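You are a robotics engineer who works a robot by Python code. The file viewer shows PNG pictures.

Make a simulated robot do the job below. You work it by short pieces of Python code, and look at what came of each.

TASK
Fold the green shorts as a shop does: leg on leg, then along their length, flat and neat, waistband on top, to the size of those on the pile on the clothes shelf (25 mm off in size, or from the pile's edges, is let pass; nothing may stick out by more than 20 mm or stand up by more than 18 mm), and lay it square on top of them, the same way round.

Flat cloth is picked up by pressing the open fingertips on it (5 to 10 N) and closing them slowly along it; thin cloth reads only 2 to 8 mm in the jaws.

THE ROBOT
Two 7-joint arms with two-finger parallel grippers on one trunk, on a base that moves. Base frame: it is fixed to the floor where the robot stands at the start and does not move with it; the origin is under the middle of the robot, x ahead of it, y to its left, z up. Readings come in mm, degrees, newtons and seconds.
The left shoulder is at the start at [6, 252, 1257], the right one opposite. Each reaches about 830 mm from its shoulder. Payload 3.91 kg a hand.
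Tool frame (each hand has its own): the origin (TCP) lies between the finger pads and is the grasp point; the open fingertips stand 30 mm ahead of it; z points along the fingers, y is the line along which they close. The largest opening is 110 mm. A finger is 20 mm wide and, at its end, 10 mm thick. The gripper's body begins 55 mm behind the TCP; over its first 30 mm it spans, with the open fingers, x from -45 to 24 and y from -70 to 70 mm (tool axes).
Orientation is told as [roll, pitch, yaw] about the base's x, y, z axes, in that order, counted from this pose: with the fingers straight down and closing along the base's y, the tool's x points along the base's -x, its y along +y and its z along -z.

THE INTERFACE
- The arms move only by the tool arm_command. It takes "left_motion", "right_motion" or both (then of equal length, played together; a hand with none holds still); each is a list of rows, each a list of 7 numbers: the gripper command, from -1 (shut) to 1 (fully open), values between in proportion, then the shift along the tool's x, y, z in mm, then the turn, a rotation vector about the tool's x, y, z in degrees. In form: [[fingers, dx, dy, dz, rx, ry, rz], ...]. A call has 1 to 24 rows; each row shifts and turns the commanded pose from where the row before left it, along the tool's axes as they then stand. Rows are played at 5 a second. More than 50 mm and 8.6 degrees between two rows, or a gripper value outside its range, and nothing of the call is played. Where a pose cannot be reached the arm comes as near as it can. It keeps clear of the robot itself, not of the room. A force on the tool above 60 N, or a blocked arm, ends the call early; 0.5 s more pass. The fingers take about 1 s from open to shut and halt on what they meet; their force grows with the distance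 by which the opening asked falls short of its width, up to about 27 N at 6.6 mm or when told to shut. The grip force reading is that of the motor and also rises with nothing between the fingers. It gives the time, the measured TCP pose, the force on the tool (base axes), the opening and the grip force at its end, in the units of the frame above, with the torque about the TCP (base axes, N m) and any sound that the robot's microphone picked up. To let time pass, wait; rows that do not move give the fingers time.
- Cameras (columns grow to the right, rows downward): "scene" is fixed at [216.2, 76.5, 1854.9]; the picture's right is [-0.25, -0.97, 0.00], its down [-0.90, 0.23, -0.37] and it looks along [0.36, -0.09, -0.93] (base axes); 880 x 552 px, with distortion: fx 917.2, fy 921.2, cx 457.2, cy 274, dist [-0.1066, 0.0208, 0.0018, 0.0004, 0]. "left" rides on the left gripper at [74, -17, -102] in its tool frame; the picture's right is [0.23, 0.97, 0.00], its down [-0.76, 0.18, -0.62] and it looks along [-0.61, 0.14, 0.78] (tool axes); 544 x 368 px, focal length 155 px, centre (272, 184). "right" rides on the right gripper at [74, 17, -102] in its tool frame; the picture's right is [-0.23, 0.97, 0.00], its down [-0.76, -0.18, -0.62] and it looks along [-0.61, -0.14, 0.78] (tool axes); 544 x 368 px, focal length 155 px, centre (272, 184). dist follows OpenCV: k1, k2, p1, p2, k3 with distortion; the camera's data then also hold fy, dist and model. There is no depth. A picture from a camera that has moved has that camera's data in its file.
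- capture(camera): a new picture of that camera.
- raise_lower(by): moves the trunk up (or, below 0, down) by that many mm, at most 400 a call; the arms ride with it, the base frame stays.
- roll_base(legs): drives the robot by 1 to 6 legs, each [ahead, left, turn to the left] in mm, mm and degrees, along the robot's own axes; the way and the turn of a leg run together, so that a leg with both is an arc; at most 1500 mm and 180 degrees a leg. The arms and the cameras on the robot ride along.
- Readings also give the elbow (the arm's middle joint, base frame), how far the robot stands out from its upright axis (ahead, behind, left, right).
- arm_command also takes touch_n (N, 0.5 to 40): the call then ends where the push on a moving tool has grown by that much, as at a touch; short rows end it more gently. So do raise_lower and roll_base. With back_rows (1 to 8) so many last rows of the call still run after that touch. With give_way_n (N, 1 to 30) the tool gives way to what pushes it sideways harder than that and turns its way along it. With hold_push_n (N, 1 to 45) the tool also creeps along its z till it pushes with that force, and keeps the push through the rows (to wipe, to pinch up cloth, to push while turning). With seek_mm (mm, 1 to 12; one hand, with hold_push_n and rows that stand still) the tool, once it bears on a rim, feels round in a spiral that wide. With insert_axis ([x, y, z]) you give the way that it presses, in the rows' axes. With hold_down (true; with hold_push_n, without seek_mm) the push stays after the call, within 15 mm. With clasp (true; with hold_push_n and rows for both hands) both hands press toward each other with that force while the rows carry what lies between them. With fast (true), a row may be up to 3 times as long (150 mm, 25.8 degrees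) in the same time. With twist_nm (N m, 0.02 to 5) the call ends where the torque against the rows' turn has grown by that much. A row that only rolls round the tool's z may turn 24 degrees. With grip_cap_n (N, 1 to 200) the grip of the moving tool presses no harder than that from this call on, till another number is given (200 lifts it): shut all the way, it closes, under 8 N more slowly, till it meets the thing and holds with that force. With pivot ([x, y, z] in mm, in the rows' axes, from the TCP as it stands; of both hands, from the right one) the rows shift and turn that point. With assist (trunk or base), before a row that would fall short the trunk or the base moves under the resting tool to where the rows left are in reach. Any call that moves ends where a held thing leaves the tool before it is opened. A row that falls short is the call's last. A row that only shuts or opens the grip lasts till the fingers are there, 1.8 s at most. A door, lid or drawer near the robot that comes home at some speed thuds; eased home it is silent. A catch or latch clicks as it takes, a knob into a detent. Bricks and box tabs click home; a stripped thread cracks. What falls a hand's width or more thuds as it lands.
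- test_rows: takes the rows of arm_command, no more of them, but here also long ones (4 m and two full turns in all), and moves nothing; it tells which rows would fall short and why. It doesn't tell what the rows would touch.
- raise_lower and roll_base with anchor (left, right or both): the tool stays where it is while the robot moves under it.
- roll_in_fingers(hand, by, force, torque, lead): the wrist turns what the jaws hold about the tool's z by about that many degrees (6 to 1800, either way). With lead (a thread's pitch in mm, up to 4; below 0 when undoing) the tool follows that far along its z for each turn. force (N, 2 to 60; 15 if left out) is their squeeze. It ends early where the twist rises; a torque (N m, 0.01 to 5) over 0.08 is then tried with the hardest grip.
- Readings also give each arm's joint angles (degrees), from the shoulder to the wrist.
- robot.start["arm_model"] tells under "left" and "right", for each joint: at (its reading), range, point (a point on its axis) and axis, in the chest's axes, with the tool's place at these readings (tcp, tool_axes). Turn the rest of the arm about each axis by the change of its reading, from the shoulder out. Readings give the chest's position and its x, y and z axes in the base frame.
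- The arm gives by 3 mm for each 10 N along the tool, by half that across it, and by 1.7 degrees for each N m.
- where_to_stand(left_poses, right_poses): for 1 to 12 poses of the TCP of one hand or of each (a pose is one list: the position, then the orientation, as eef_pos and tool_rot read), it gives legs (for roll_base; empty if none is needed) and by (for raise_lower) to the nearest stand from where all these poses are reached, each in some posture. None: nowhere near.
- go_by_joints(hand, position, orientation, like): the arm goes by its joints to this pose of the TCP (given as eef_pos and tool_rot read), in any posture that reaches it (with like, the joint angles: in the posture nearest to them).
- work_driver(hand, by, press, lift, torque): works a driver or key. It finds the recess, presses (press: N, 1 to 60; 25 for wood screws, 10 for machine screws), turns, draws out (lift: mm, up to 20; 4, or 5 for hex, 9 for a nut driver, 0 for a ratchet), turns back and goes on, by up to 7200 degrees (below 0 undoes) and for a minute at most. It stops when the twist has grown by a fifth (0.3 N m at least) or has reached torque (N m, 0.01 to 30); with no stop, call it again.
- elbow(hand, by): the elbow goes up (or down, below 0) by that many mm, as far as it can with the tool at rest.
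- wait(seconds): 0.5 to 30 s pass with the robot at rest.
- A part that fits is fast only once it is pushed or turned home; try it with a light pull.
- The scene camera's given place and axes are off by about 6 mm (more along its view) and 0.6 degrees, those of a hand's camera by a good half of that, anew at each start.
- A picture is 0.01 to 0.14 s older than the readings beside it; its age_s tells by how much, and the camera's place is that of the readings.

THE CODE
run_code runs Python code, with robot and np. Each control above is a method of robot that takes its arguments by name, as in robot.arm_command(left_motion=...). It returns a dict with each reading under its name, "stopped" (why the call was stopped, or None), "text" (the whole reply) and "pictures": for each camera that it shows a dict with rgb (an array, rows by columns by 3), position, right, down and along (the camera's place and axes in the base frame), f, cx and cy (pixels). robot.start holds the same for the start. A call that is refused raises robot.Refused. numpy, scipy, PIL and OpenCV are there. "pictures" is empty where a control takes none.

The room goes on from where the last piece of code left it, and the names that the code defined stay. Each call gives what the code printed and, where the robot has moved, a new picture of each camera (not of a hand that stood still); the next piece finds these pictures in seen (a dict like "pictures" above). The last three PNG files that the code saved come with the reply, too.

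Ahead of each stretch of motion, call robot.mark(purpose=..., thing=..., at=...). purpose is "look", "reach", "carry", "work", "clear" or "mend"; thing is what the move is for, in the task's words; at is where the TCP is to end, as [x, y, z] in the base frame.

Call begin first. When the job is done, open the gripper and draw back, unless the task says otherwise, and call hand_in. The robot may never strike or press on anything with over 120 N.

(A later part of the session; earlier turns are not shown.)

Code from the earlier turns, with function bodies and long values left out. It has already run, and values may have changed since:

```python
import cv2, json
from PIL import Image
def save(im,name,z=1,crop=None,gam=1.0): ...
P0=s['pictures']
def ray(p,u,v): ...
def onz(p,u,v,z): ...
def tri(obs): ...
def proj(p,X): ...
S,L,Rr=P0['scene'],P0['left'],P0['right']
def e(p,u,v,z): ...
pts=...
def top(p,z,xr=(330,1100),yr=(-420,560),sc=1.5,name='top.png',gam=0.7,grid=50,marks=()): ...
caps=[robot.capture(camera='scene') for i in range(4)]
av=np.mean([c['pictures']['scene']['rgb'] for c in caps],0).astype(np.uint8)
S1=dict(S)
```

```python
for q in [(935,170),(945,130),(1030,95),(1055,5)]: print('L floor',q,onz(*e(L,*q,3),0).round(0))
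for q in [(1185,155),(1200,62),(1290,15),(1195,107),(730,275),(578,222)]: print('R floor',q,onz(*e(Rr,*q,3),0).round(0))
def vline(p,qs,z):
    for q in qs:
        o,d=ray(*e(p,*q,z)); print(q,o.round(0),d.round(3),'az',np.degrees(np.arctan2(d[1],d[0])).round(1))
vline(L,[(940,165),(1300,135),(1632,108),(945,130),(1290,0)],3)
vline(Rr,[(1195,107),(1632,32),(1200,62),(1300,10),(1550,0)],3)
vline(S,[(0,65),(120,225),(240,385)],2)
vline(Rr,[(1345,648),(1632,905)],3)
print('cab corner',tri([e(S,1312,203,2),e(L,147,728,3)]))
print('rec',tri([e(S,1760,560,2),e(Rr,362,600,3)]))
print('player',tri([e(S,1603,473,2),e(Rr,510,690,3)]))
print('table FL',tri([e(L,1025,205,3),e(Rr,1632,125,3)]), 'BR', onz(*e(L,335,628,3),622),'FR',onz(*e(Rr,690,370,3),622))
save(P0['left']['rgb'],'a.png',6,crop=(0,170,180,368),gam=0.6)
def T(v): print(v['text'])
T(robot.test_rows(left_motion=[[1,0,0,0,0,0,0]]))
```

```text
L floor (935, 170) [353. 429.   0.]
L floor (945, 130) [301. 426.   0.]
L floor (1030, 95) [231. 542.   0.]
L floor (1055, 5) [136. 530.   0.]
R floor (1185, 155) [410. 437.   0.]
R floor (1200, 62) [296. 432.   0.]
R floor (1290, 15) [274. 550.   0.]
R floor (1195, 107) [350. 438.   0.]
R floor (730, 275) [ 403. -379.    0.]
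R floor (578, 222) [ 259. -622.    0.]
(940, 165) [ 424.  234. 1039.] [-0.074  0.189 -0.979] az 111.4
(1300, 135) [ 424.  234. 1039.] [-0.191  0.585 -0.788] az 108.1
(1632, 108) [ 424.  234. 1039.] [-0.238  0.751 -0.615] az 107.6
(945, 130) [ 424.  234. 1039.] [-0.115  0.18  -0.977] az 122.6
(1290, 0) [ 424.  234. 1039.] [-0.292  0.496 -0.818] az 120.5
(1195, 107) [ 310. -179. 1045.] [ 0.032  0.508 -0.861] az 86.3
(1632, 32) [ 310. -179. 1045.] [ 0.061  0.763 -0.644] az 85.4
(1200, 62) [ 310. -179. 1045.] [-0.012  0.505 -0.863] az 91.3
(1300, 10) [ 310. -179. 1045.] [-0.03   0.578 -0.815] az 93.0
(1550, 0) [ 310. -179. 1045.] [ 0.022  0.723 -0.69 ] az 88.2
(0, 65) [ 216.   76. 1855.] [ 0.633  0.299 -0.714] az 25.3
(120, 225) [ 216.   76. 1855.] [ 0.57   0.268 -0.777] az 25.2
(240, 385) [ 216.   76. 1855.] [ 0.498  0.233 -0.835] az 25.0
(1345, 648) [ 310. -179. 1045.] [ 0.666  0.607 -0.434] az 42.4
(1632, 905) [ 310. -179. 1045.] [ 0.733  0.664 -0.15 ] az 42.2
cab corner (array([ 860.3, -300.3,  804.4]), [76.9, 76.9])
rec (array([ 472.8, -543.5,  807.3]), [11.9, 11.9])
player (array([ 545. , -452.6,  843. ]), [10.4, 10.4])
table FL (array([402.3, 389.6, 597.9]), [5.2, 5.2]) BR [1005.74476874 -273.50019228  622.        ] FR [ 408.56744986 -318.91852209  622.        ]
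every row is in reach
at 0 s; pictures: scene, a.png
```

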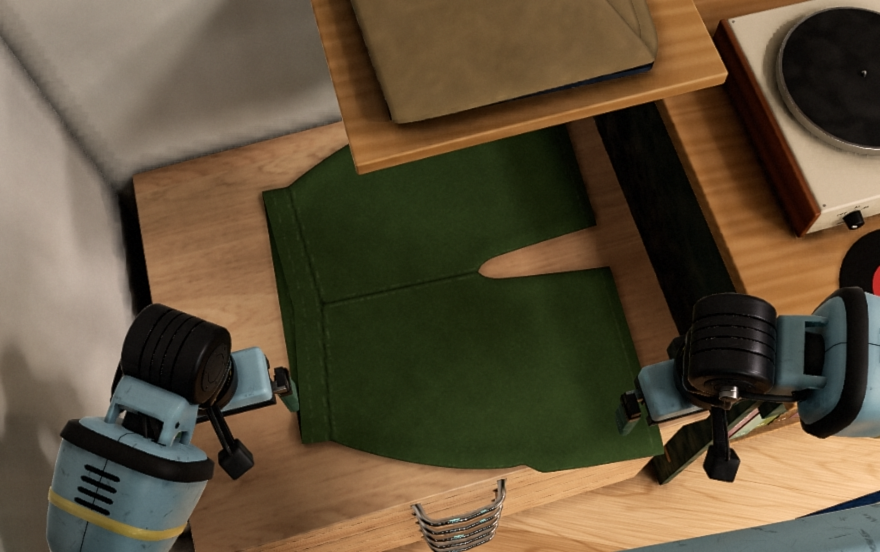

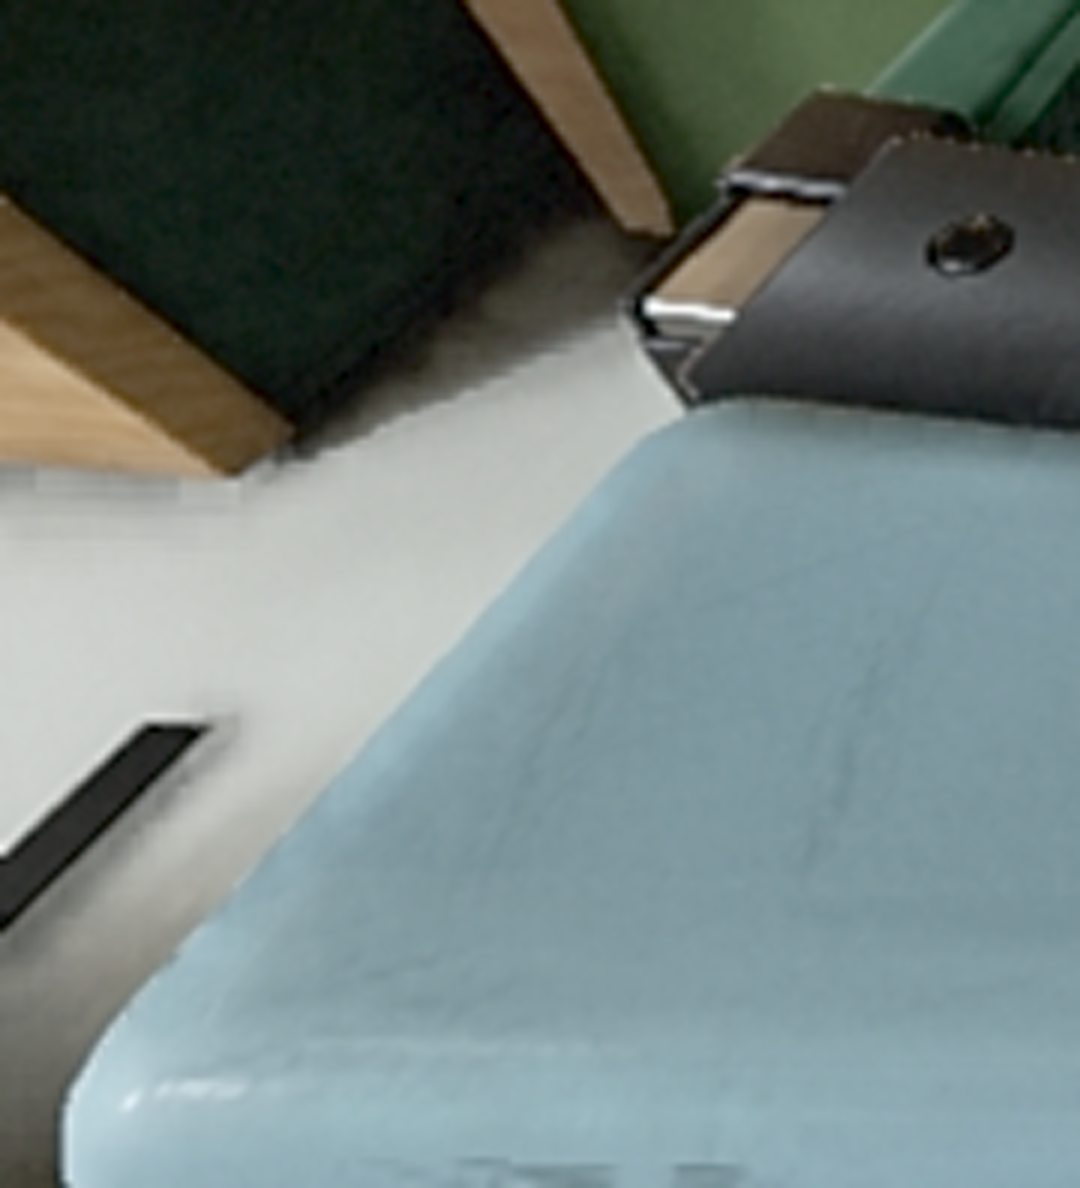

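```python
from scipy.spatial.transform import Rotation as Ro, Slerp
R0=np.diag([-1.,1,-1])
def Rm(rpy): return Ro.from_euler('xyz',rpy,degrees=True).as_matrix()@R0
def rpy(R): return Ro.from_matrix(R@R0).as_euler('xyz',degrees=True)
st=dict(robot.start)
def upd(r,show=True):
    for k,v in r.items():
        if k not in('pictures',): st[k]=v
    if show: print(r['text'])
    return r
def pose(h): return np.array(st[h+'_eef_pos'],float),Rm(st[h+'_tool_rot'])
def rows_from(p,R,seq):
    out=[]
    for g,q,Q in seq:
        q=np.array(q,float)
        out.append([float(g),*map(float,R.T@(q-p)),*map(float,Ro.from_matrix(R.T@Q).as_rotvec(degrees=True))]);p,R=q,Q
    return out
def G(mm): return mm/55.-1
for pit in (-30,-45):
  for fx in (975,):
    r=robot.where_to_stand(left_poses=[[865,180,648,0,pit,0],[700,180,800,0,pit,0],[500,185,650,0,-45,0]],right_poses=[[fx-20,-245,648,0,pit,0],[700,-240,800,0,pit,0],[390,-230,650,0,-45,0]])
    print(pit,r['text'])
    r=robot.where_to_stand(left_poses=[[865,180,648,0,pit,0]],right_poses=[[fx-20,-245,648,0,pit,0]])
    print(pit,r['text'])
print(onz(L,39,249,807),onz(*e(S,1325,202,2),807),onz(*e(S,1490,590,2),807),onz(*e(Rr,515,420,3),807))
print(tri([e(S,1325,202,2),e(L,0,610,3)]))
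```

```text
-30 legs: None
by: None
-30 legs: None
by: None
-45 legs: None
by: None
-45 legs: [[75.0, 0.0, 0.0]]
by: -500.0
[ 977.51170966 -311.49039959  807.        ] [ 796.40928981 -356.40598456  807.        ] [ 508.32396931 -363.81419042  807.        ] [ 368.74576924 -358.74212317  807.        ]
(array([ 836.7, -371.5,  758.7]), [13.7, 13.7])
at 0 s; pictures: scene
```

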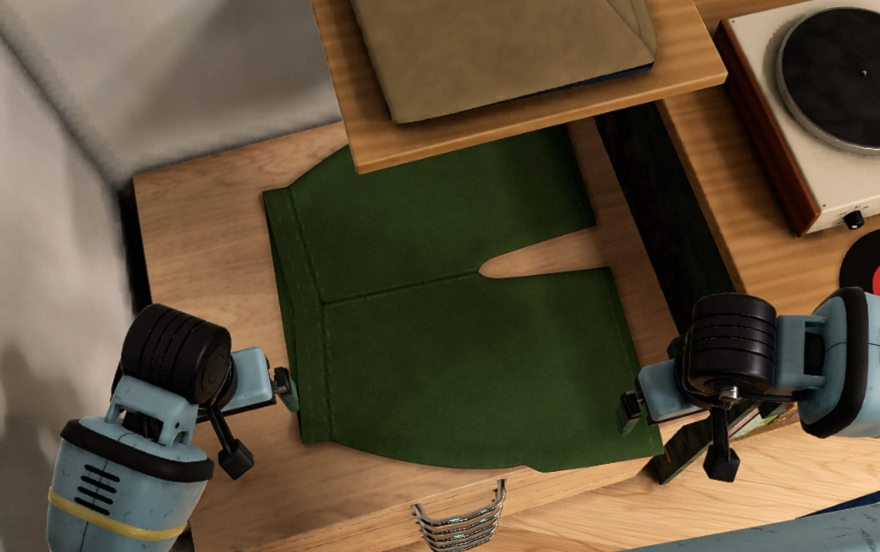

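```python
import time
def W(l=None,r=None):
    kw={}
    if l: kw['left_poses']=l
    if r: kw['right_poses']=r
    t=time.time();x=robot.where_to_stand(**kw); return x['legs'],x['by']
for pit in (0,-20,-35,-45,-60):
    print(pit,[(x,W(r=[[x,-245,648,0,pit,0]])) for x in (700,800,850,900,950,1000)])
```

```text
0 [(700, ([[75.0, 0.0, 0.0]], -400.0)), (800, ([[75.0, 0.0, 0.0], [0.0, 0.0, 30.0]], -400.0)), (850, ([[75.0, -75.0, 0.0], [0.0, 0.0, 30.0]], -500.0)), (900, ([[75.0, -150.0, 0.0], [0.0, 0.0, 60.0]], -400.0)), (950, ([[75.0, -150.0, 0.0], [0.0, 0.0, 60.0]], -400.0)), (1000, (None, None))]
-20 [(700, ([], -400.0)), (800, ([[75.0, 0.0, 0.0]], -500.0)), (850, ([[75.0, 0.0, 0.0], [0.0, 0.0, 15.0]], -500.0)), (900, ([[75.0, 0.0, 0.0], [0.0, 0.0, 30.0]], -500.0)), (950, ([[75.0, -75.0, 0.0], [0.0, 0.0, 30.0]], -500.0)), (1000, ([[75.0, -75.0, 0.0], [0.0, 0.0, 30.0]], -500.0))]
-35 [(700, ([], -300.0)), (800, ([[75.0, 0.0, 0.0]], -400.0)), (850, ([[75.0, 0.0, 0.0]], -500.0)), (900, ([[75.0, 0.0, 0.0], [0.0, 0.0, 15.0]], -500.0)), (950, ([[75.0, -75.0, 0.0], [0.0, 0.0, 30.0]], -500.0)), (1000, ([[75.0, -75.0, 0.0], [0.0, 0.0, 30.0]], -500.0))]
-45 [(700, ([], -300.0)), (800, ([], -500.0)), (850, ([[75.0, 0.0, 0.0]], -400.0)), (900, ([[75.0, 0.0, 0.0], [0.0, 0.0, 15.0]], -400.0)), (950, ([[75.0, 0.0, 0.0], [0.0, 0.0, 30.0]], -400.0)), (1000, ([[75.0, -75.0, 0.0], [0.0, 0.0, 30.0]], -500.0))]
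-60 [(700, ([], -300.0)), (800, ([], -400.0)), (850, ([[75.0, 0.0, 0.0]], -400.0)), (900, ([[75.0, 0.0, 0.0]], -500.0)), (950, ([[75.0, 0.0, 0.0], [0.0, 0.0, 15.0]], -500.0)), (1000, ([[75.0, 0.0, 0.0], [0.0, 0.0, 30.0]], -500.0))]
at 0 s; pictures: scene
```

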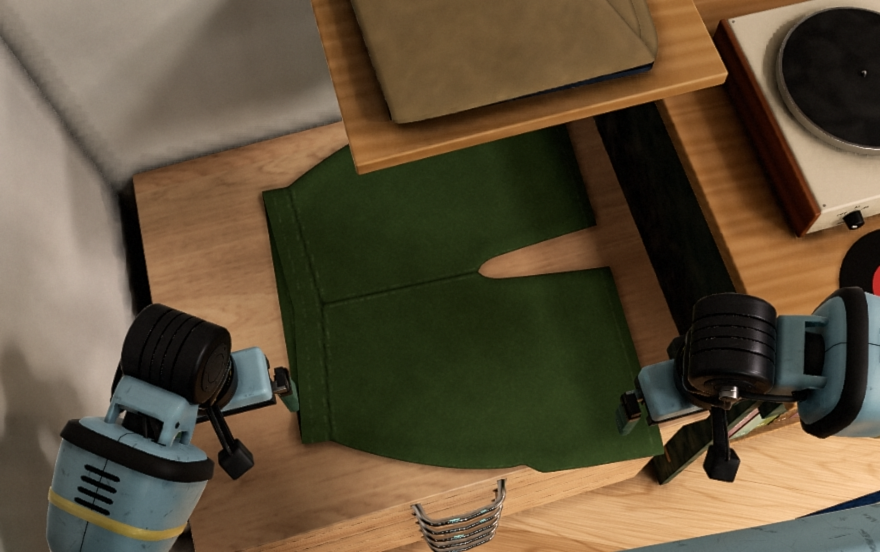

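```python
for pit in (0,-30,-45,-70):
    print(pit,[(x,W(r=[[955,-245,648,0,-45,0],[x,-235,650,0,pit,0]])) for x in (390,450,550)])
print(robot.start['text'])
```

```text
0 [(390, ([[75.0, 0.0, 0.0], [0.0, 0.0, 60.0]], -500.0)), (450, ([[75.0, 0.0, 0.0], [0.0, 0.0, 60.0]], -500.0)), (550, ([[75.0, 0.0, 0.0], [0.0, 0.0, 15.0]], -500.0))]
-30 [(390, ([[75.0, 0.0, 0.0], [0.0, 0.0, 60.0]], -500.0)), (450, ([[75.0, -75.0, 0.0], [0.0, 0.0, 60.0]], -200.0)), (550, ([[75.0, 0.0, 0.0], [0.0, 0.0, 60.0]], -500.0))]
-45 [(390, ([[75.0, 0.0, 0.0], [0.0, 0.0, 60.0]], -500.0)), (450, ([[75.0, 0.0, 0.0], [0.0, 0.0, 60.0]], -300.0)), (550, ([[75.0, 0.0, 0.0], [0.0, 0.0, 60.0]], -300.0))]
-70 [(390, ([[75.0, 0.0, 0.0], [0.0, 0.0, 30.0]], -300.0)), (450, ([[75.0, -75.0, 0.0], [0.0, 0.0, 60.0]], -300.0)), (550, ([[75.0, -75.0, 0.0], [0.0, 0.0, 60.0]], -300.0))]
time: 0.0
left_eef_pos: [496.6, 251.0, 935.0]
left_tool_rot: [0.0, 0.5, 0.1]
left_force: [0.0, 0.0, 0.0]
left_wrist_torque: [0.0, 0.0, 0.0]
left_opening: 109.9
left_grasp_force: 0.1
left_joint angles: [54.6, 30.9, -43.7, 85.9, 51.6, -104.3, 35.0]
left_elbow: [236.0, 404.9, 1070.1]
right_eef_pos: [382.3, -196.0, 942.8]
right_tool_rot: [-0.2, 0.4, 0.0]
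right_force: [0.0, 0.0, 0.0]
right_wrist_torque: [0.0, 0.0, 0.0]
right_opening: 109.9
right_grasp_force: 0.1
right_joint angles: [67.8, 44.5, -75.4, 113.5, -111.8, 92.1, -114.1]
right_elbow: [233.0, -465.0, 1133.8]
trunk travel left (down, up): [-511.0, 4.0]
robot x, y, heading: [-0.8, 0.3, -0.0]
stands out: [550.0, 280.0, 490.0, 540.0]
chest position: [-13.9, 0.0, 1260.0]
chest axes: [[0.9905, 0.0, -0.1372], [0.0, 1.0, 0.0], [0.1372, 0.0, 0.9905]]
at 0 s; pictures: scene
```

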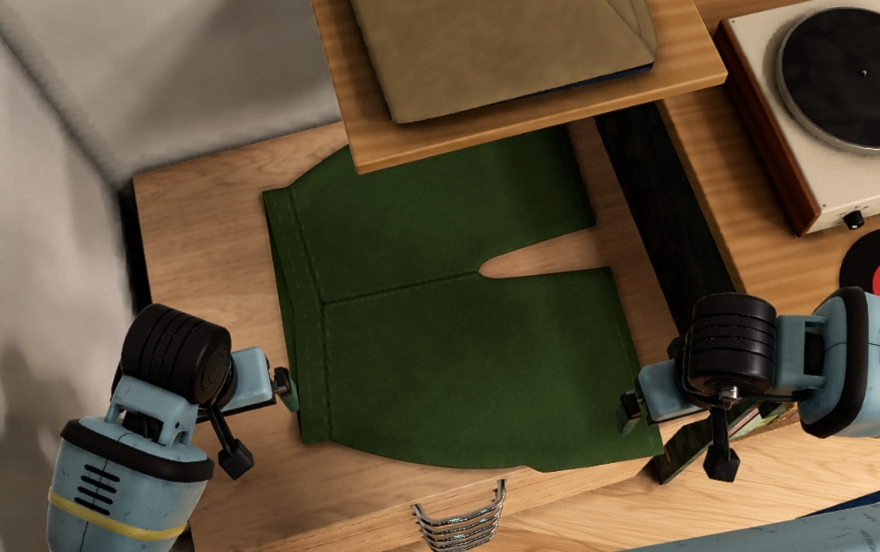

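```python
for x in (200,100,0,-100,-200):
    print(x,W(l=[[x,150,900,0,-60,0],[x+250,150,900,0,-60,0]],r=[[x,-150,900,0,-60,0],[x+250,-150,900,0,-60,0]]))
top(S1,1100,xr=(250,700),yr=(-450,520),sc=1.5,name='a.png')
p,R=pose('right')
tg=np.array([670,-165,1225.]);Q=Rm([0,-38,0])
def line(p,R,q,Q,g0,g1,step=40,ang=7.5,n=None,ease=False):
    q=np.array(q,float)
    a=np.degrees(np.linalg.norm(Ro.from_matrix(R.T@Q).as_rotvec()))
    if n is None: n=max(1,int(np.ceil(max(np.linalg.norm(q-p)/step,a/ang))))
    sl=Slerp([0,1],Ro.from_matrix([R,Q]))
    return [(g0+(g1-g0)*t,p+(q-p)*t,sl(t).as_matrix()) for t in np.arange(1,n+1)/n]
def bez(ps,R,Q,g0,g1,n):
    from scipy.special import comb
    ps=np.array(ps,float);k=len(ps)-1
    tt=np.linspace(0,1,400);B=sum(comb(k,i)*(tt**i*(1-tt)**(k-i))[:,None]*ps[i] for i in range(k+1))
    s=np.r_[0,np.cumsum(np.linalg.norm(np.diff(B,axis=0),axis=1))];s/=max(s[-1],1e-9)
    sl=Slerp([0,1],Ro.from_matrix([R,Q]))
    return [(g0+(g1-g0)*t,np.array([np.interp(t,s,B[:,j]) for j in range(3)]),sl(t).as_matrix()) for t in np.arange(1,n+1)/n]
seq=bez([p,[440,-185,1225],tg],R,Q,1,1,11)
rr=rows_from(p,R,seq)
print(robot.test_rows(right_motion=rr)['text'])
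```

```text
200 ([[-75.0, -75.0, 0.0]], 0.0)
100 (None, None)
0 (None, None)
-100 (None, None)
-200 (None, None)
every row is in reach
at 0 s; pictures: scene, a.png
```

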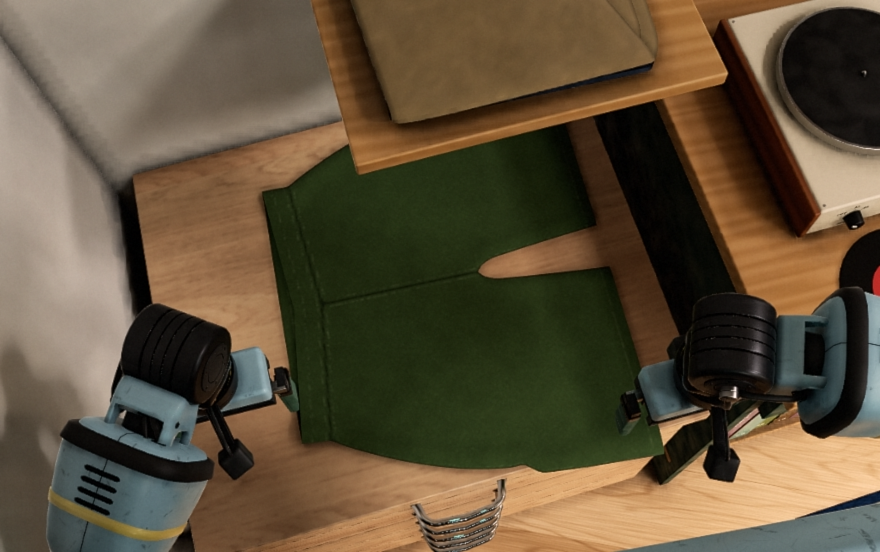

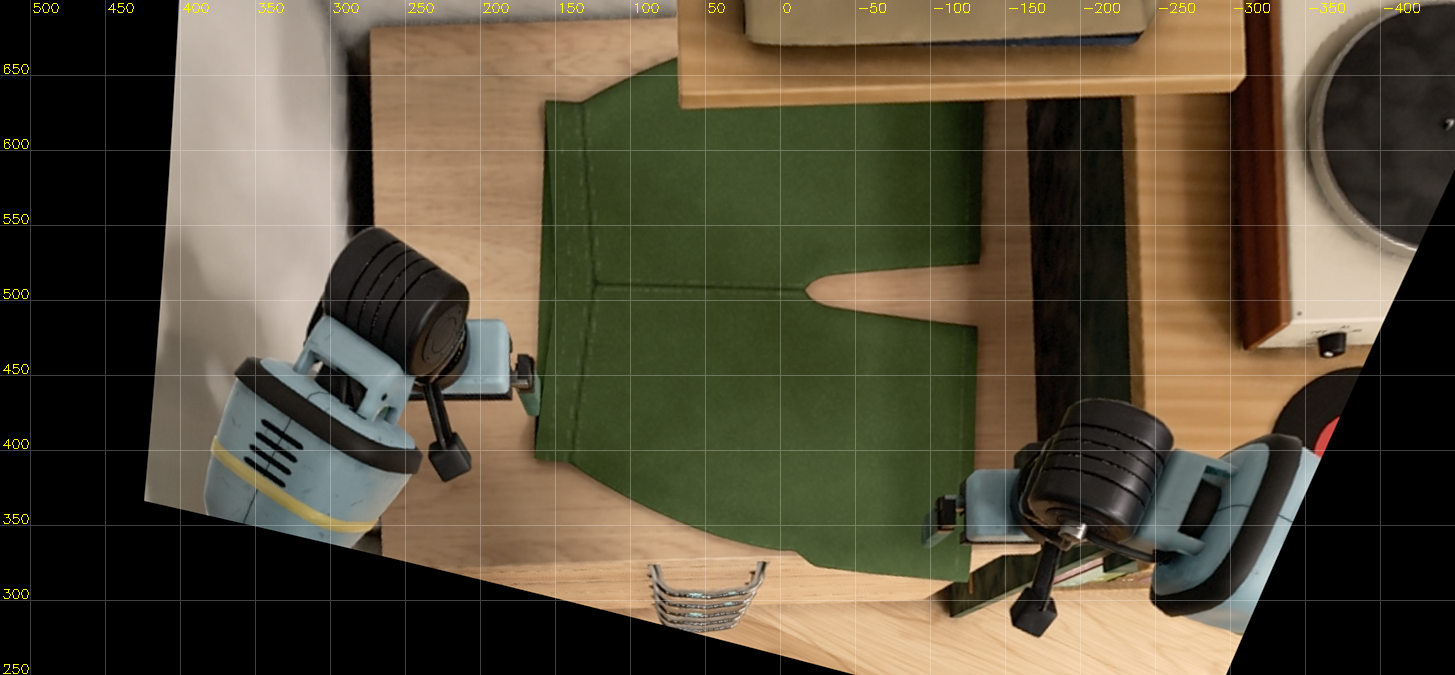

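```python
for x in (-500,-700,-900,-1100,-1300):
    print(x,W(r=[[x,-300,1000,0,0,180]]),W(l=[[x,200,1000,0,0,180]]))
for x in (400,300,250,200,150,100,50):
    print(x,W(l=[[x,100,1150,0,-90,0]],r=[[x,-100,1150,0,-90,0]]))
```

```text
-500 ([], 0.0) ([], 0.0)
-700 ([[-150.0, 75.0, 0.0], [0.0, 0.0, -15.0]], 0.0) ([[-150.0, 75.0, 0.0], [0.0, 0.0, 15.0]], 0.0)
-900 ([[-825.0, 0.0, 0.0], [0.0, 0.0, 15.0]], -200.0) ([[-150.0, 75.0, 0.0], [0.0, 0.0, 90.0]], 0.0)
-1100 ([[-825.0, 0.0, 0.0]], 0.0) ([[-825.0, 0.0, 0.0]], 0.0)
-1300 ([[-825.0, 0.0, 0.0]], 0.0) ([[-825.0, 0.0, 0.0]], 0.0)
400 ([], 0.0)
300 ([[-75.0, 0.0, 0.0]], 0.0)
250 ([[-150.0, 75.0, 0.0], [0.0, 0.0, -15.0]], 0.0)
200 ([], -400.0)
150 ([], -400.0)
100 ([], -400.0)
50 ([], -400.0)
at 0 s; pictures: scene
```

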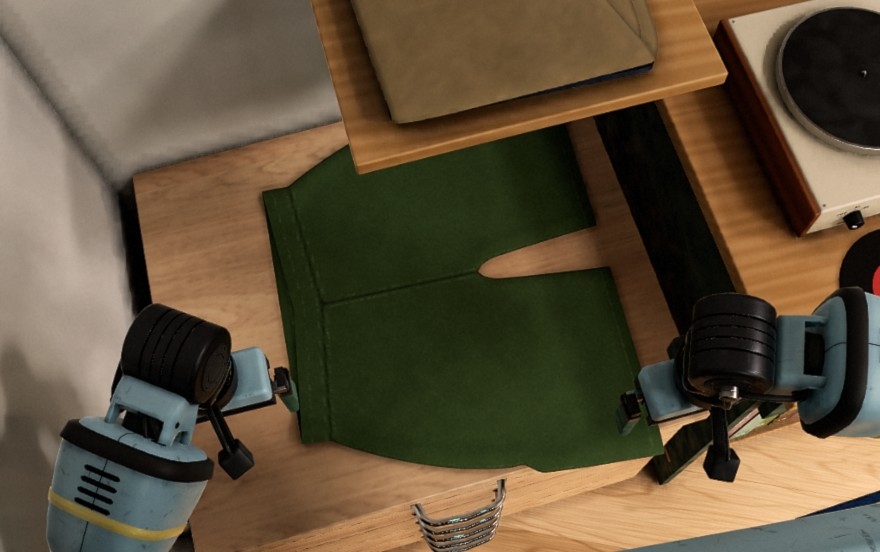

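```python
CAM={'left':dict(pos=[74,-17,-102]),'right':dict(pos=[74,17,-102])}
for h in CAM:
    p_,R_=np.array(robot.start[h+'_eef_pos']),Rm(robot.start[h+'_tool_rot'])
    for k in('right','down','along'): CAM[h][k]=R_.T@P0[h][k]
def cam(h,p,R):
    return dict(position=p+R@np.array(CAM[h]['pos']),f=154.9,cx=272,cy=184,**{k:R@CAM[h][k] for k in('right','down','along')})
tg=np.array([680,-160,1230.]);Q=Rm([0,-38,0])
c=cam('right',tg,Q)
print(proj(c,[[715,15,1030],[722,-275,1030],[960,30,1030],[965,-300,1030],[680,66,1010],[690,-350,1010]]).round(0))
print(proj(c,[tg+Q@np.array(v) for v in ([0,30,30],[0,-30,30],[0,30,-55],[0,-30,-55])]).round(0))
p,R=pose('right')
rr=rows_from(p,R,bez([p,[440,-185,1230],tg],R,Q,1,G(40),11))
t=robot.test_rows(right_motion=rr)['text'];print(t)
if 'every row' in t:
    robot.mark(purpose='look',thing='pile on the clothes shelf',at=tg.tolist())
    r=upd(robot.arm_command(right_motion=rr))
    cs=[robot.capture(camera='right')['pictures']['right'] for i in range(4)]
    RL=dict(cs[-1]);RL['rgb']=np.mean([c['rgb'] for c in cs],0).astype(np.uint8)
    save(RL['rgb'],'a.png',5,crop=(110,20,450,240),gam=0.8)
```

```text
[[397.  -1.]
 [184.  73.]
 [349. 121.]
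 [235. 148.]
 [470. -83.]
 [119.  56.]]
[[303. 154.]
 [243. 166.]
 [329. 232.]
 [221. 246.]]
every row is in reach
time: 3.3
left_eef_pos: [496.5, 251.0, 935.1]
left_tool_rot: [0.0, 0.5, 0.1]
left_force: [0.1, 0.1, 0.4]
left_wrist_torque: [-0.01, 0.02, 0.0]
left_opening: 109.9
left_grasp_force: 0.0
left_joint angles: [54.6, 30.9, -43.7, 85.9, 51.6, -104.3, 35.0]
left_elbow: [236.0, 404.9, 1070.1]
right_eef_pos: [680.3, -159.5, 1229.2]
right_tool_rot: [0.0, -37.9, 0.0]
right_force: [0.9, -0.2, 0.1]
right_wrist_torque: [0.02, 0.1, 0.02]
right_opening: 40.2
right_grasp_force: 0.1
right_joint angles: [99.9, 19.0, -69.3, 62.5, -123.3, 80.8, -140.0]
right_elbow: [328.9, -333.9, 1279.0]
right joints allow a turn about the tool's z of: [330.0, -30.0]
trunk travel left (down, up): [-511.0, 4.0]
robot x, y, heading: [-0.8, 0.3, -0.0]
stands out: [710.0, 280.0, 490.0, 410.0]
chest position: [-13.9, -0.1, 1260.0]
chest axes: [[0.9905, 0.0, -0.1372], [0.0, 1.0, 0.0001], [0.1372, -0.0001, 0.9905]]
at 3 s; pictures: scene, right, a.png
```

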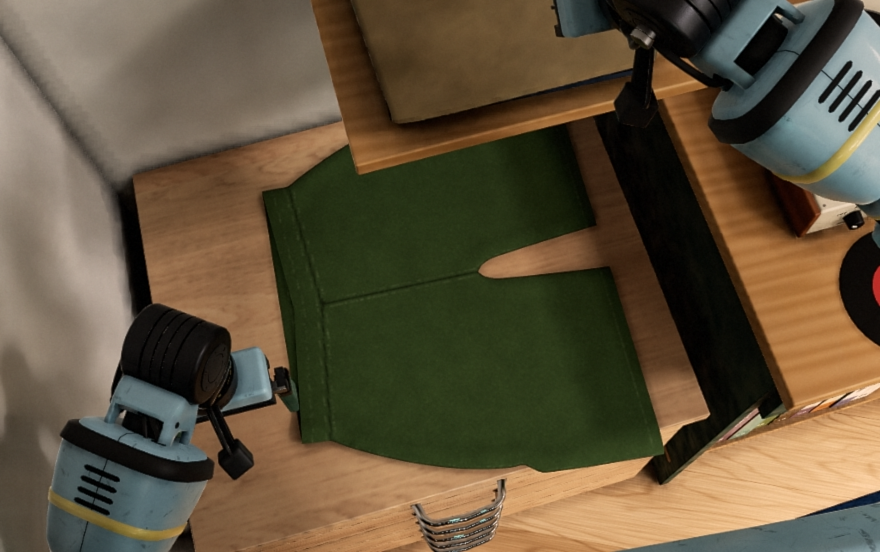

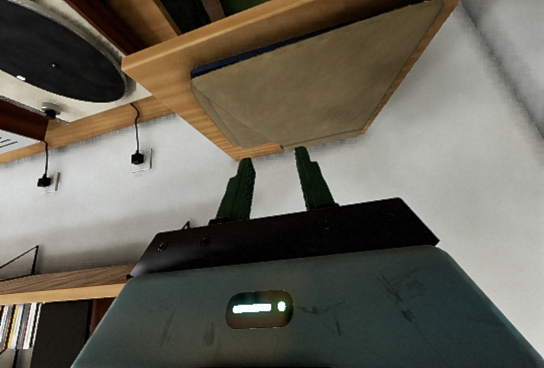

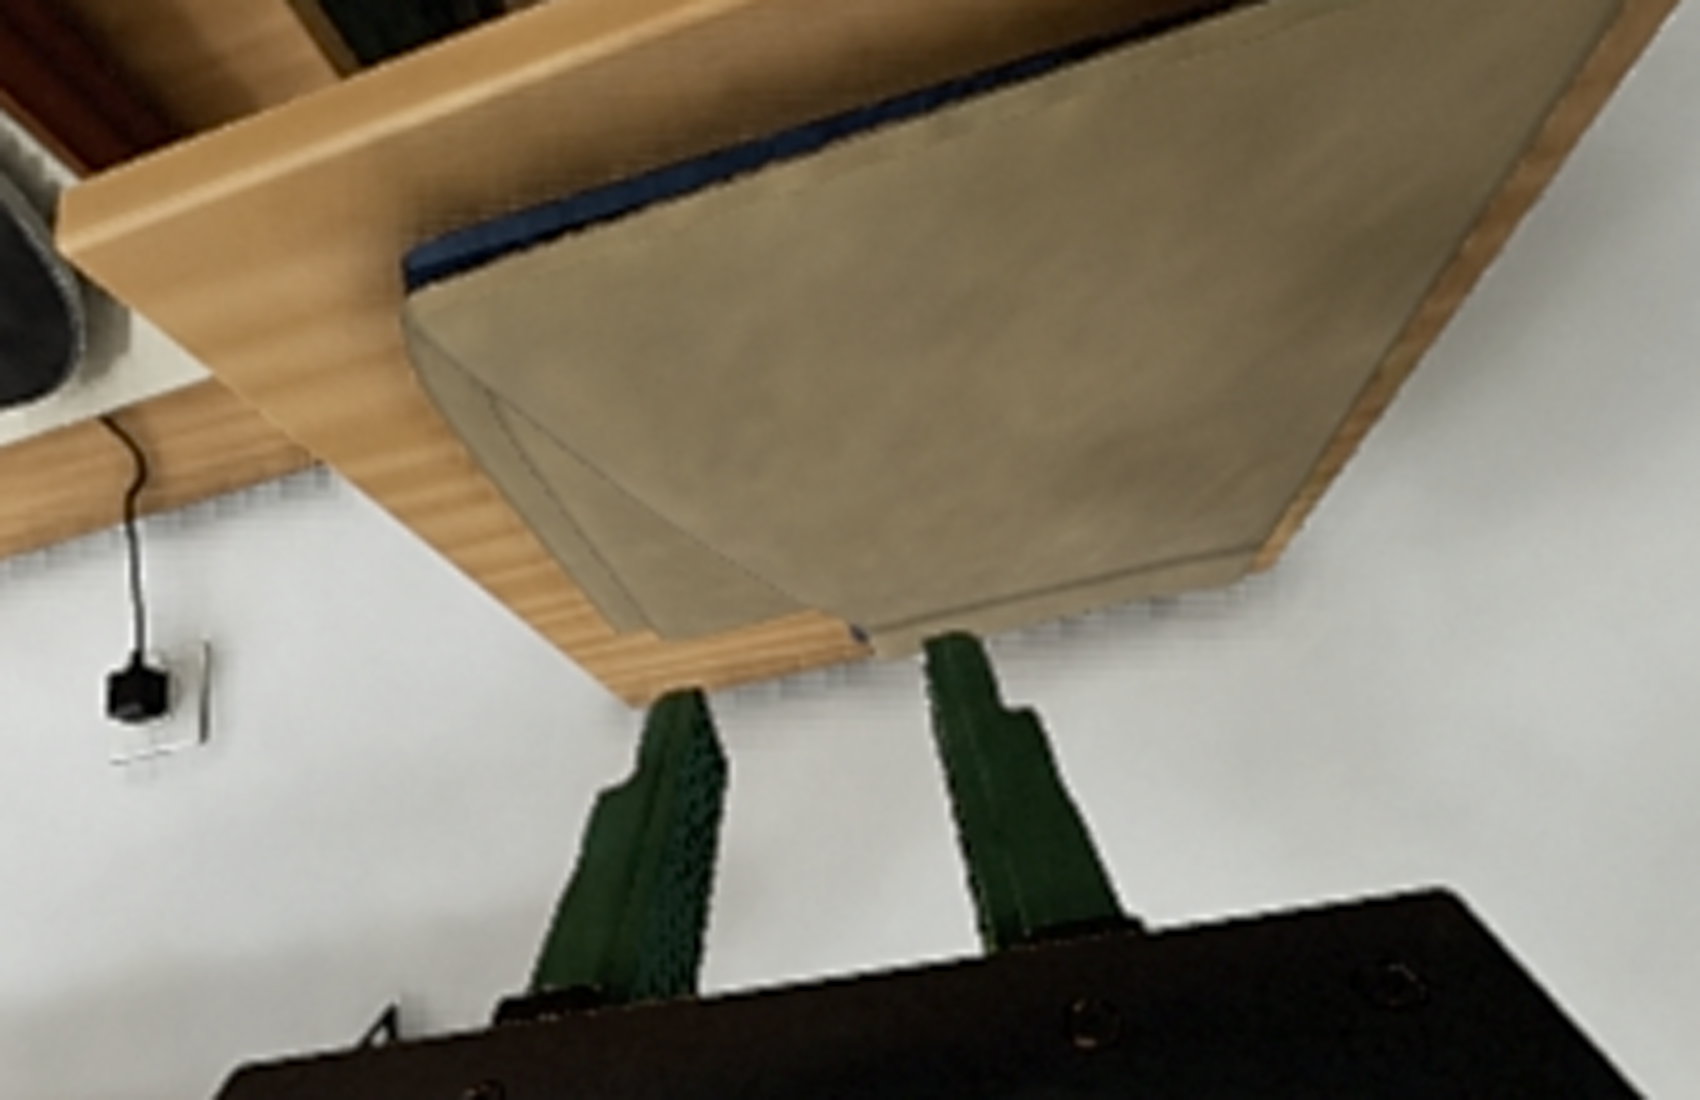

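```python
def c5(u,v): return (RL,110+(u+.5)/5-.5,20+(v+.5)/5-.5)
def s4(u,v): return (S,300+(u+.5)/4-.5,(v+.5)/4-.5)
print('shelf FR top',tri([c5(58,248),s4(1712,292)]))
print('shelf FR bot',tri([c5(62,190),s4(1700,335)]))
print('pile FR',tri([c5(408,296),s4(1417,243)]))
print('blue FR',tri([c5(404,262),s4(1404,280)]))
print('junction',tri([c5(492,393),s4(1362,152)]))
top(RL,1035,xr=(650,1080),yr=(-400,120),sc=3,name='a.png',gam=0.9)
for z in (1000,1010,1020,1030,1040):
    print(z,[onz(*c5(*q),z).round(0)[:2] for q in [(632,706),(1275,565),(1232,583),(875,653),(665,640),(820,610),(1265,543),(408,296)]])
```

```text
shelf FR top (array([ 691.5, -345.6, 1031.4]), [2.2, 2.2])
shelf FR bot (array([ 694.6, -351.3, 1004.1]), [2.2, 2.2])
pile FR (array([ 708.4, -256.7, 1060.3]), [4.7, 4.7])
blue FR (array([ 691.3, -244.9, 1072.2]), [4.6, 4.6])
junction (array([ 712.7, -235.7, 1097.3]), [4.3, 4.3])
1000 [array([1118., -357.]), array([1110.,  134.]), array([1125.,  110.]), array([1116., -156.]), array([1027., -294.]), array([1033., -185.]), array([1074.,  114.]), array([ 757., -287.])]
1010 [array([1097., -349.]), array([1090.,  124.]), array([1104.,  100.]), array([1095., -156.]), array([1009., -288.]), array([1015., -184.]), array([1055.,  105.]), array([ 749., -281.])]
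1020 [array([1076., -341.]), array([1069.,  113.]), array([1082.,   91.]), array([1074., -155.]), array([ 992., -282.]), array([ 997., -182.]), array([1036.,   95.]), array([ 742., -276.])]
1030 [array([1055., -332.]), array([1048.,  103.]), array([1061.,   81.]), array([1053., -155.]), array([ 974., -277.]), array([ 979., -181.]), array([1016.,   85.]), array([ 735., -270.])]
1040 [array([1034., -324.]), array([1027.,   92.]), array([1039.,   72.]), array([1032., -154.]), array([ 956., -271.]), array([ 961., -179.]), array([997.,  76.]), array([ 727., -265.])]
at 3 s; pictures: a.png
```

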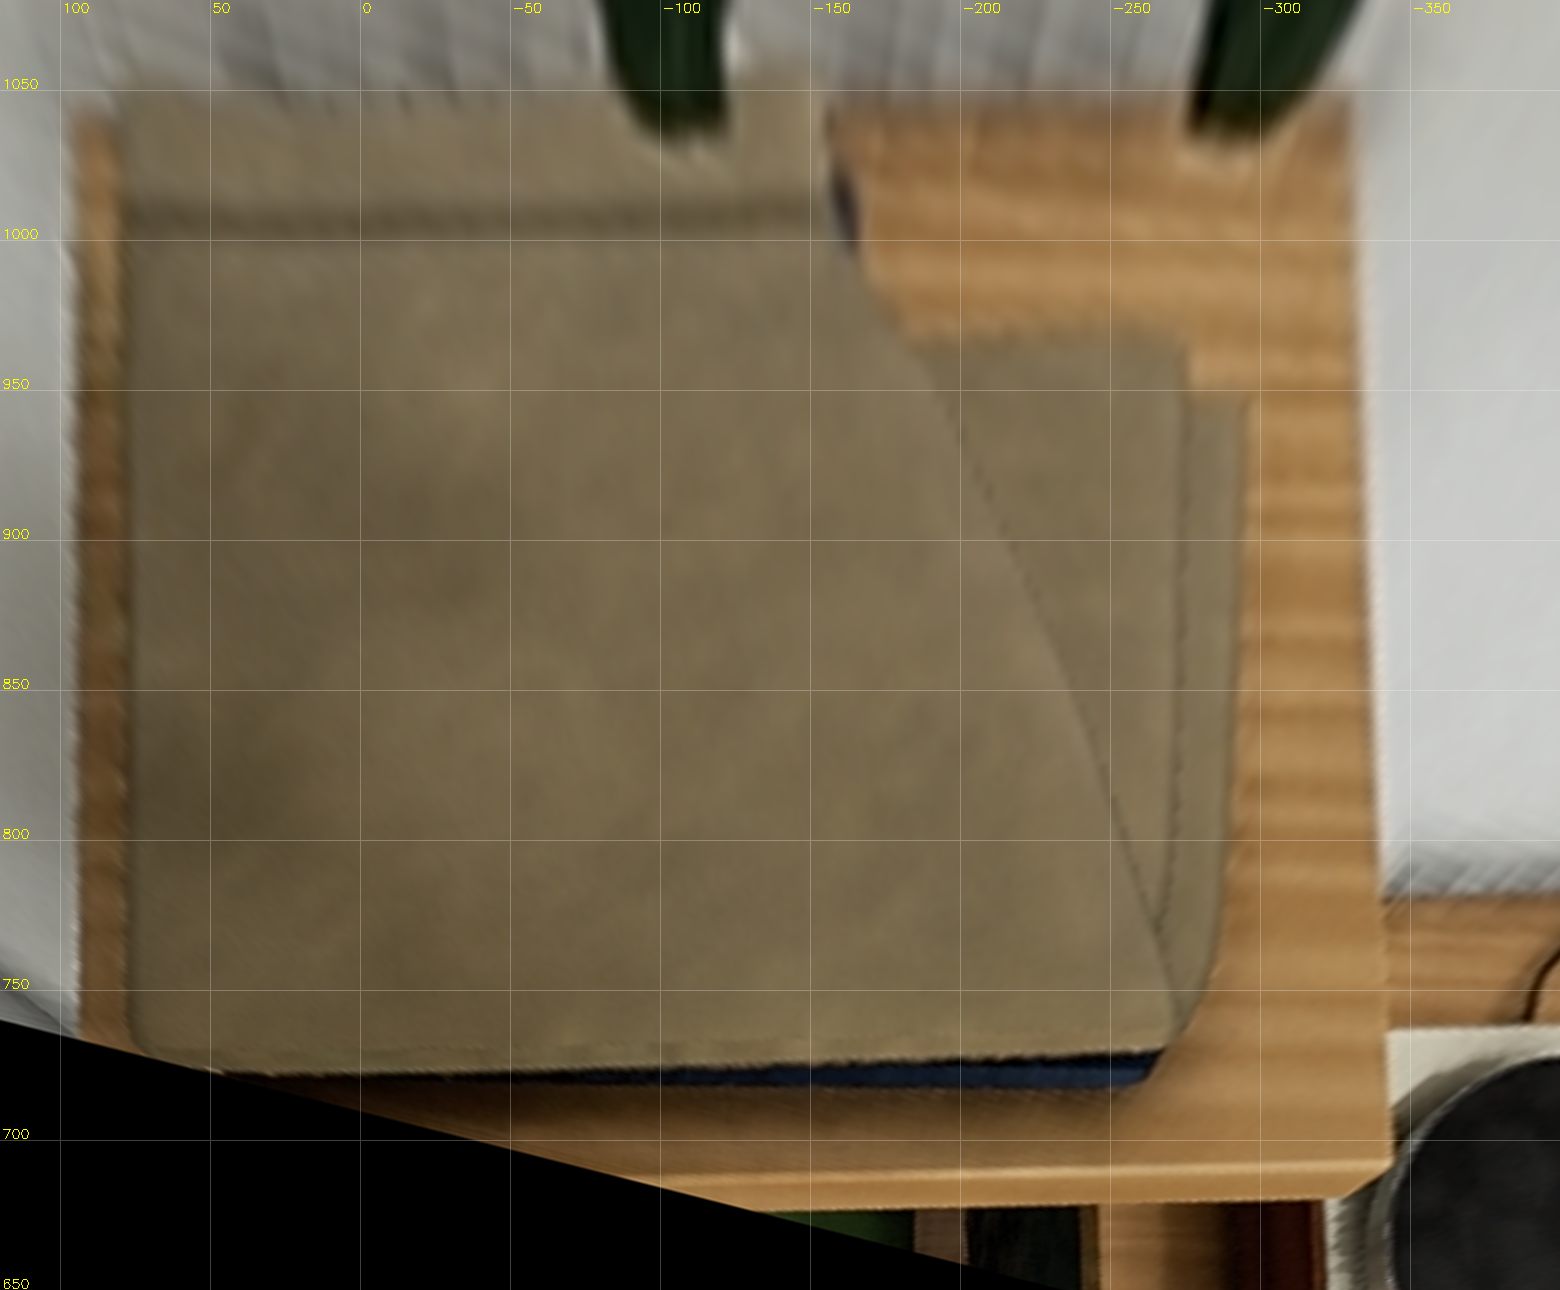

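```python
def cap(c,n=4):
    cs=[robot.capture(camera=c)['pictures'][c] for i in range(n)]
    p=dict(cs[-1]);p['rgb']=np.mean([x['rgb'] for x in cs],0).astype(np.uint8);return p
S2=cap('scene');L1=cap('left');RL=cap('right',8)
print({k:v for k,v in RL.items() if k!='rgb'})
save(S2['rgb'],'a.png',2,gam=0.7);save(RL['rgb'],'b.png',3,gam=0.7);save(RL['rgb'],'c.png',10,crop=(215,95,385,165),gam=0.9)
```

```text
{'position': array([ 560.6, -142.6, 1264. ]), 'right': array([0.1782, 0.9739, 0.1405]), 'down': array([ 0.2169, -0.1781,  0.9598]), 'along': array([ 0.9598, -0.1406, -0.2429]), 'f': 154.9, 'cx': 272.0, 'cy': 184.0, 'age_s': 0.122}
at 3 s; pictures: a.png, b.png, c.png
```

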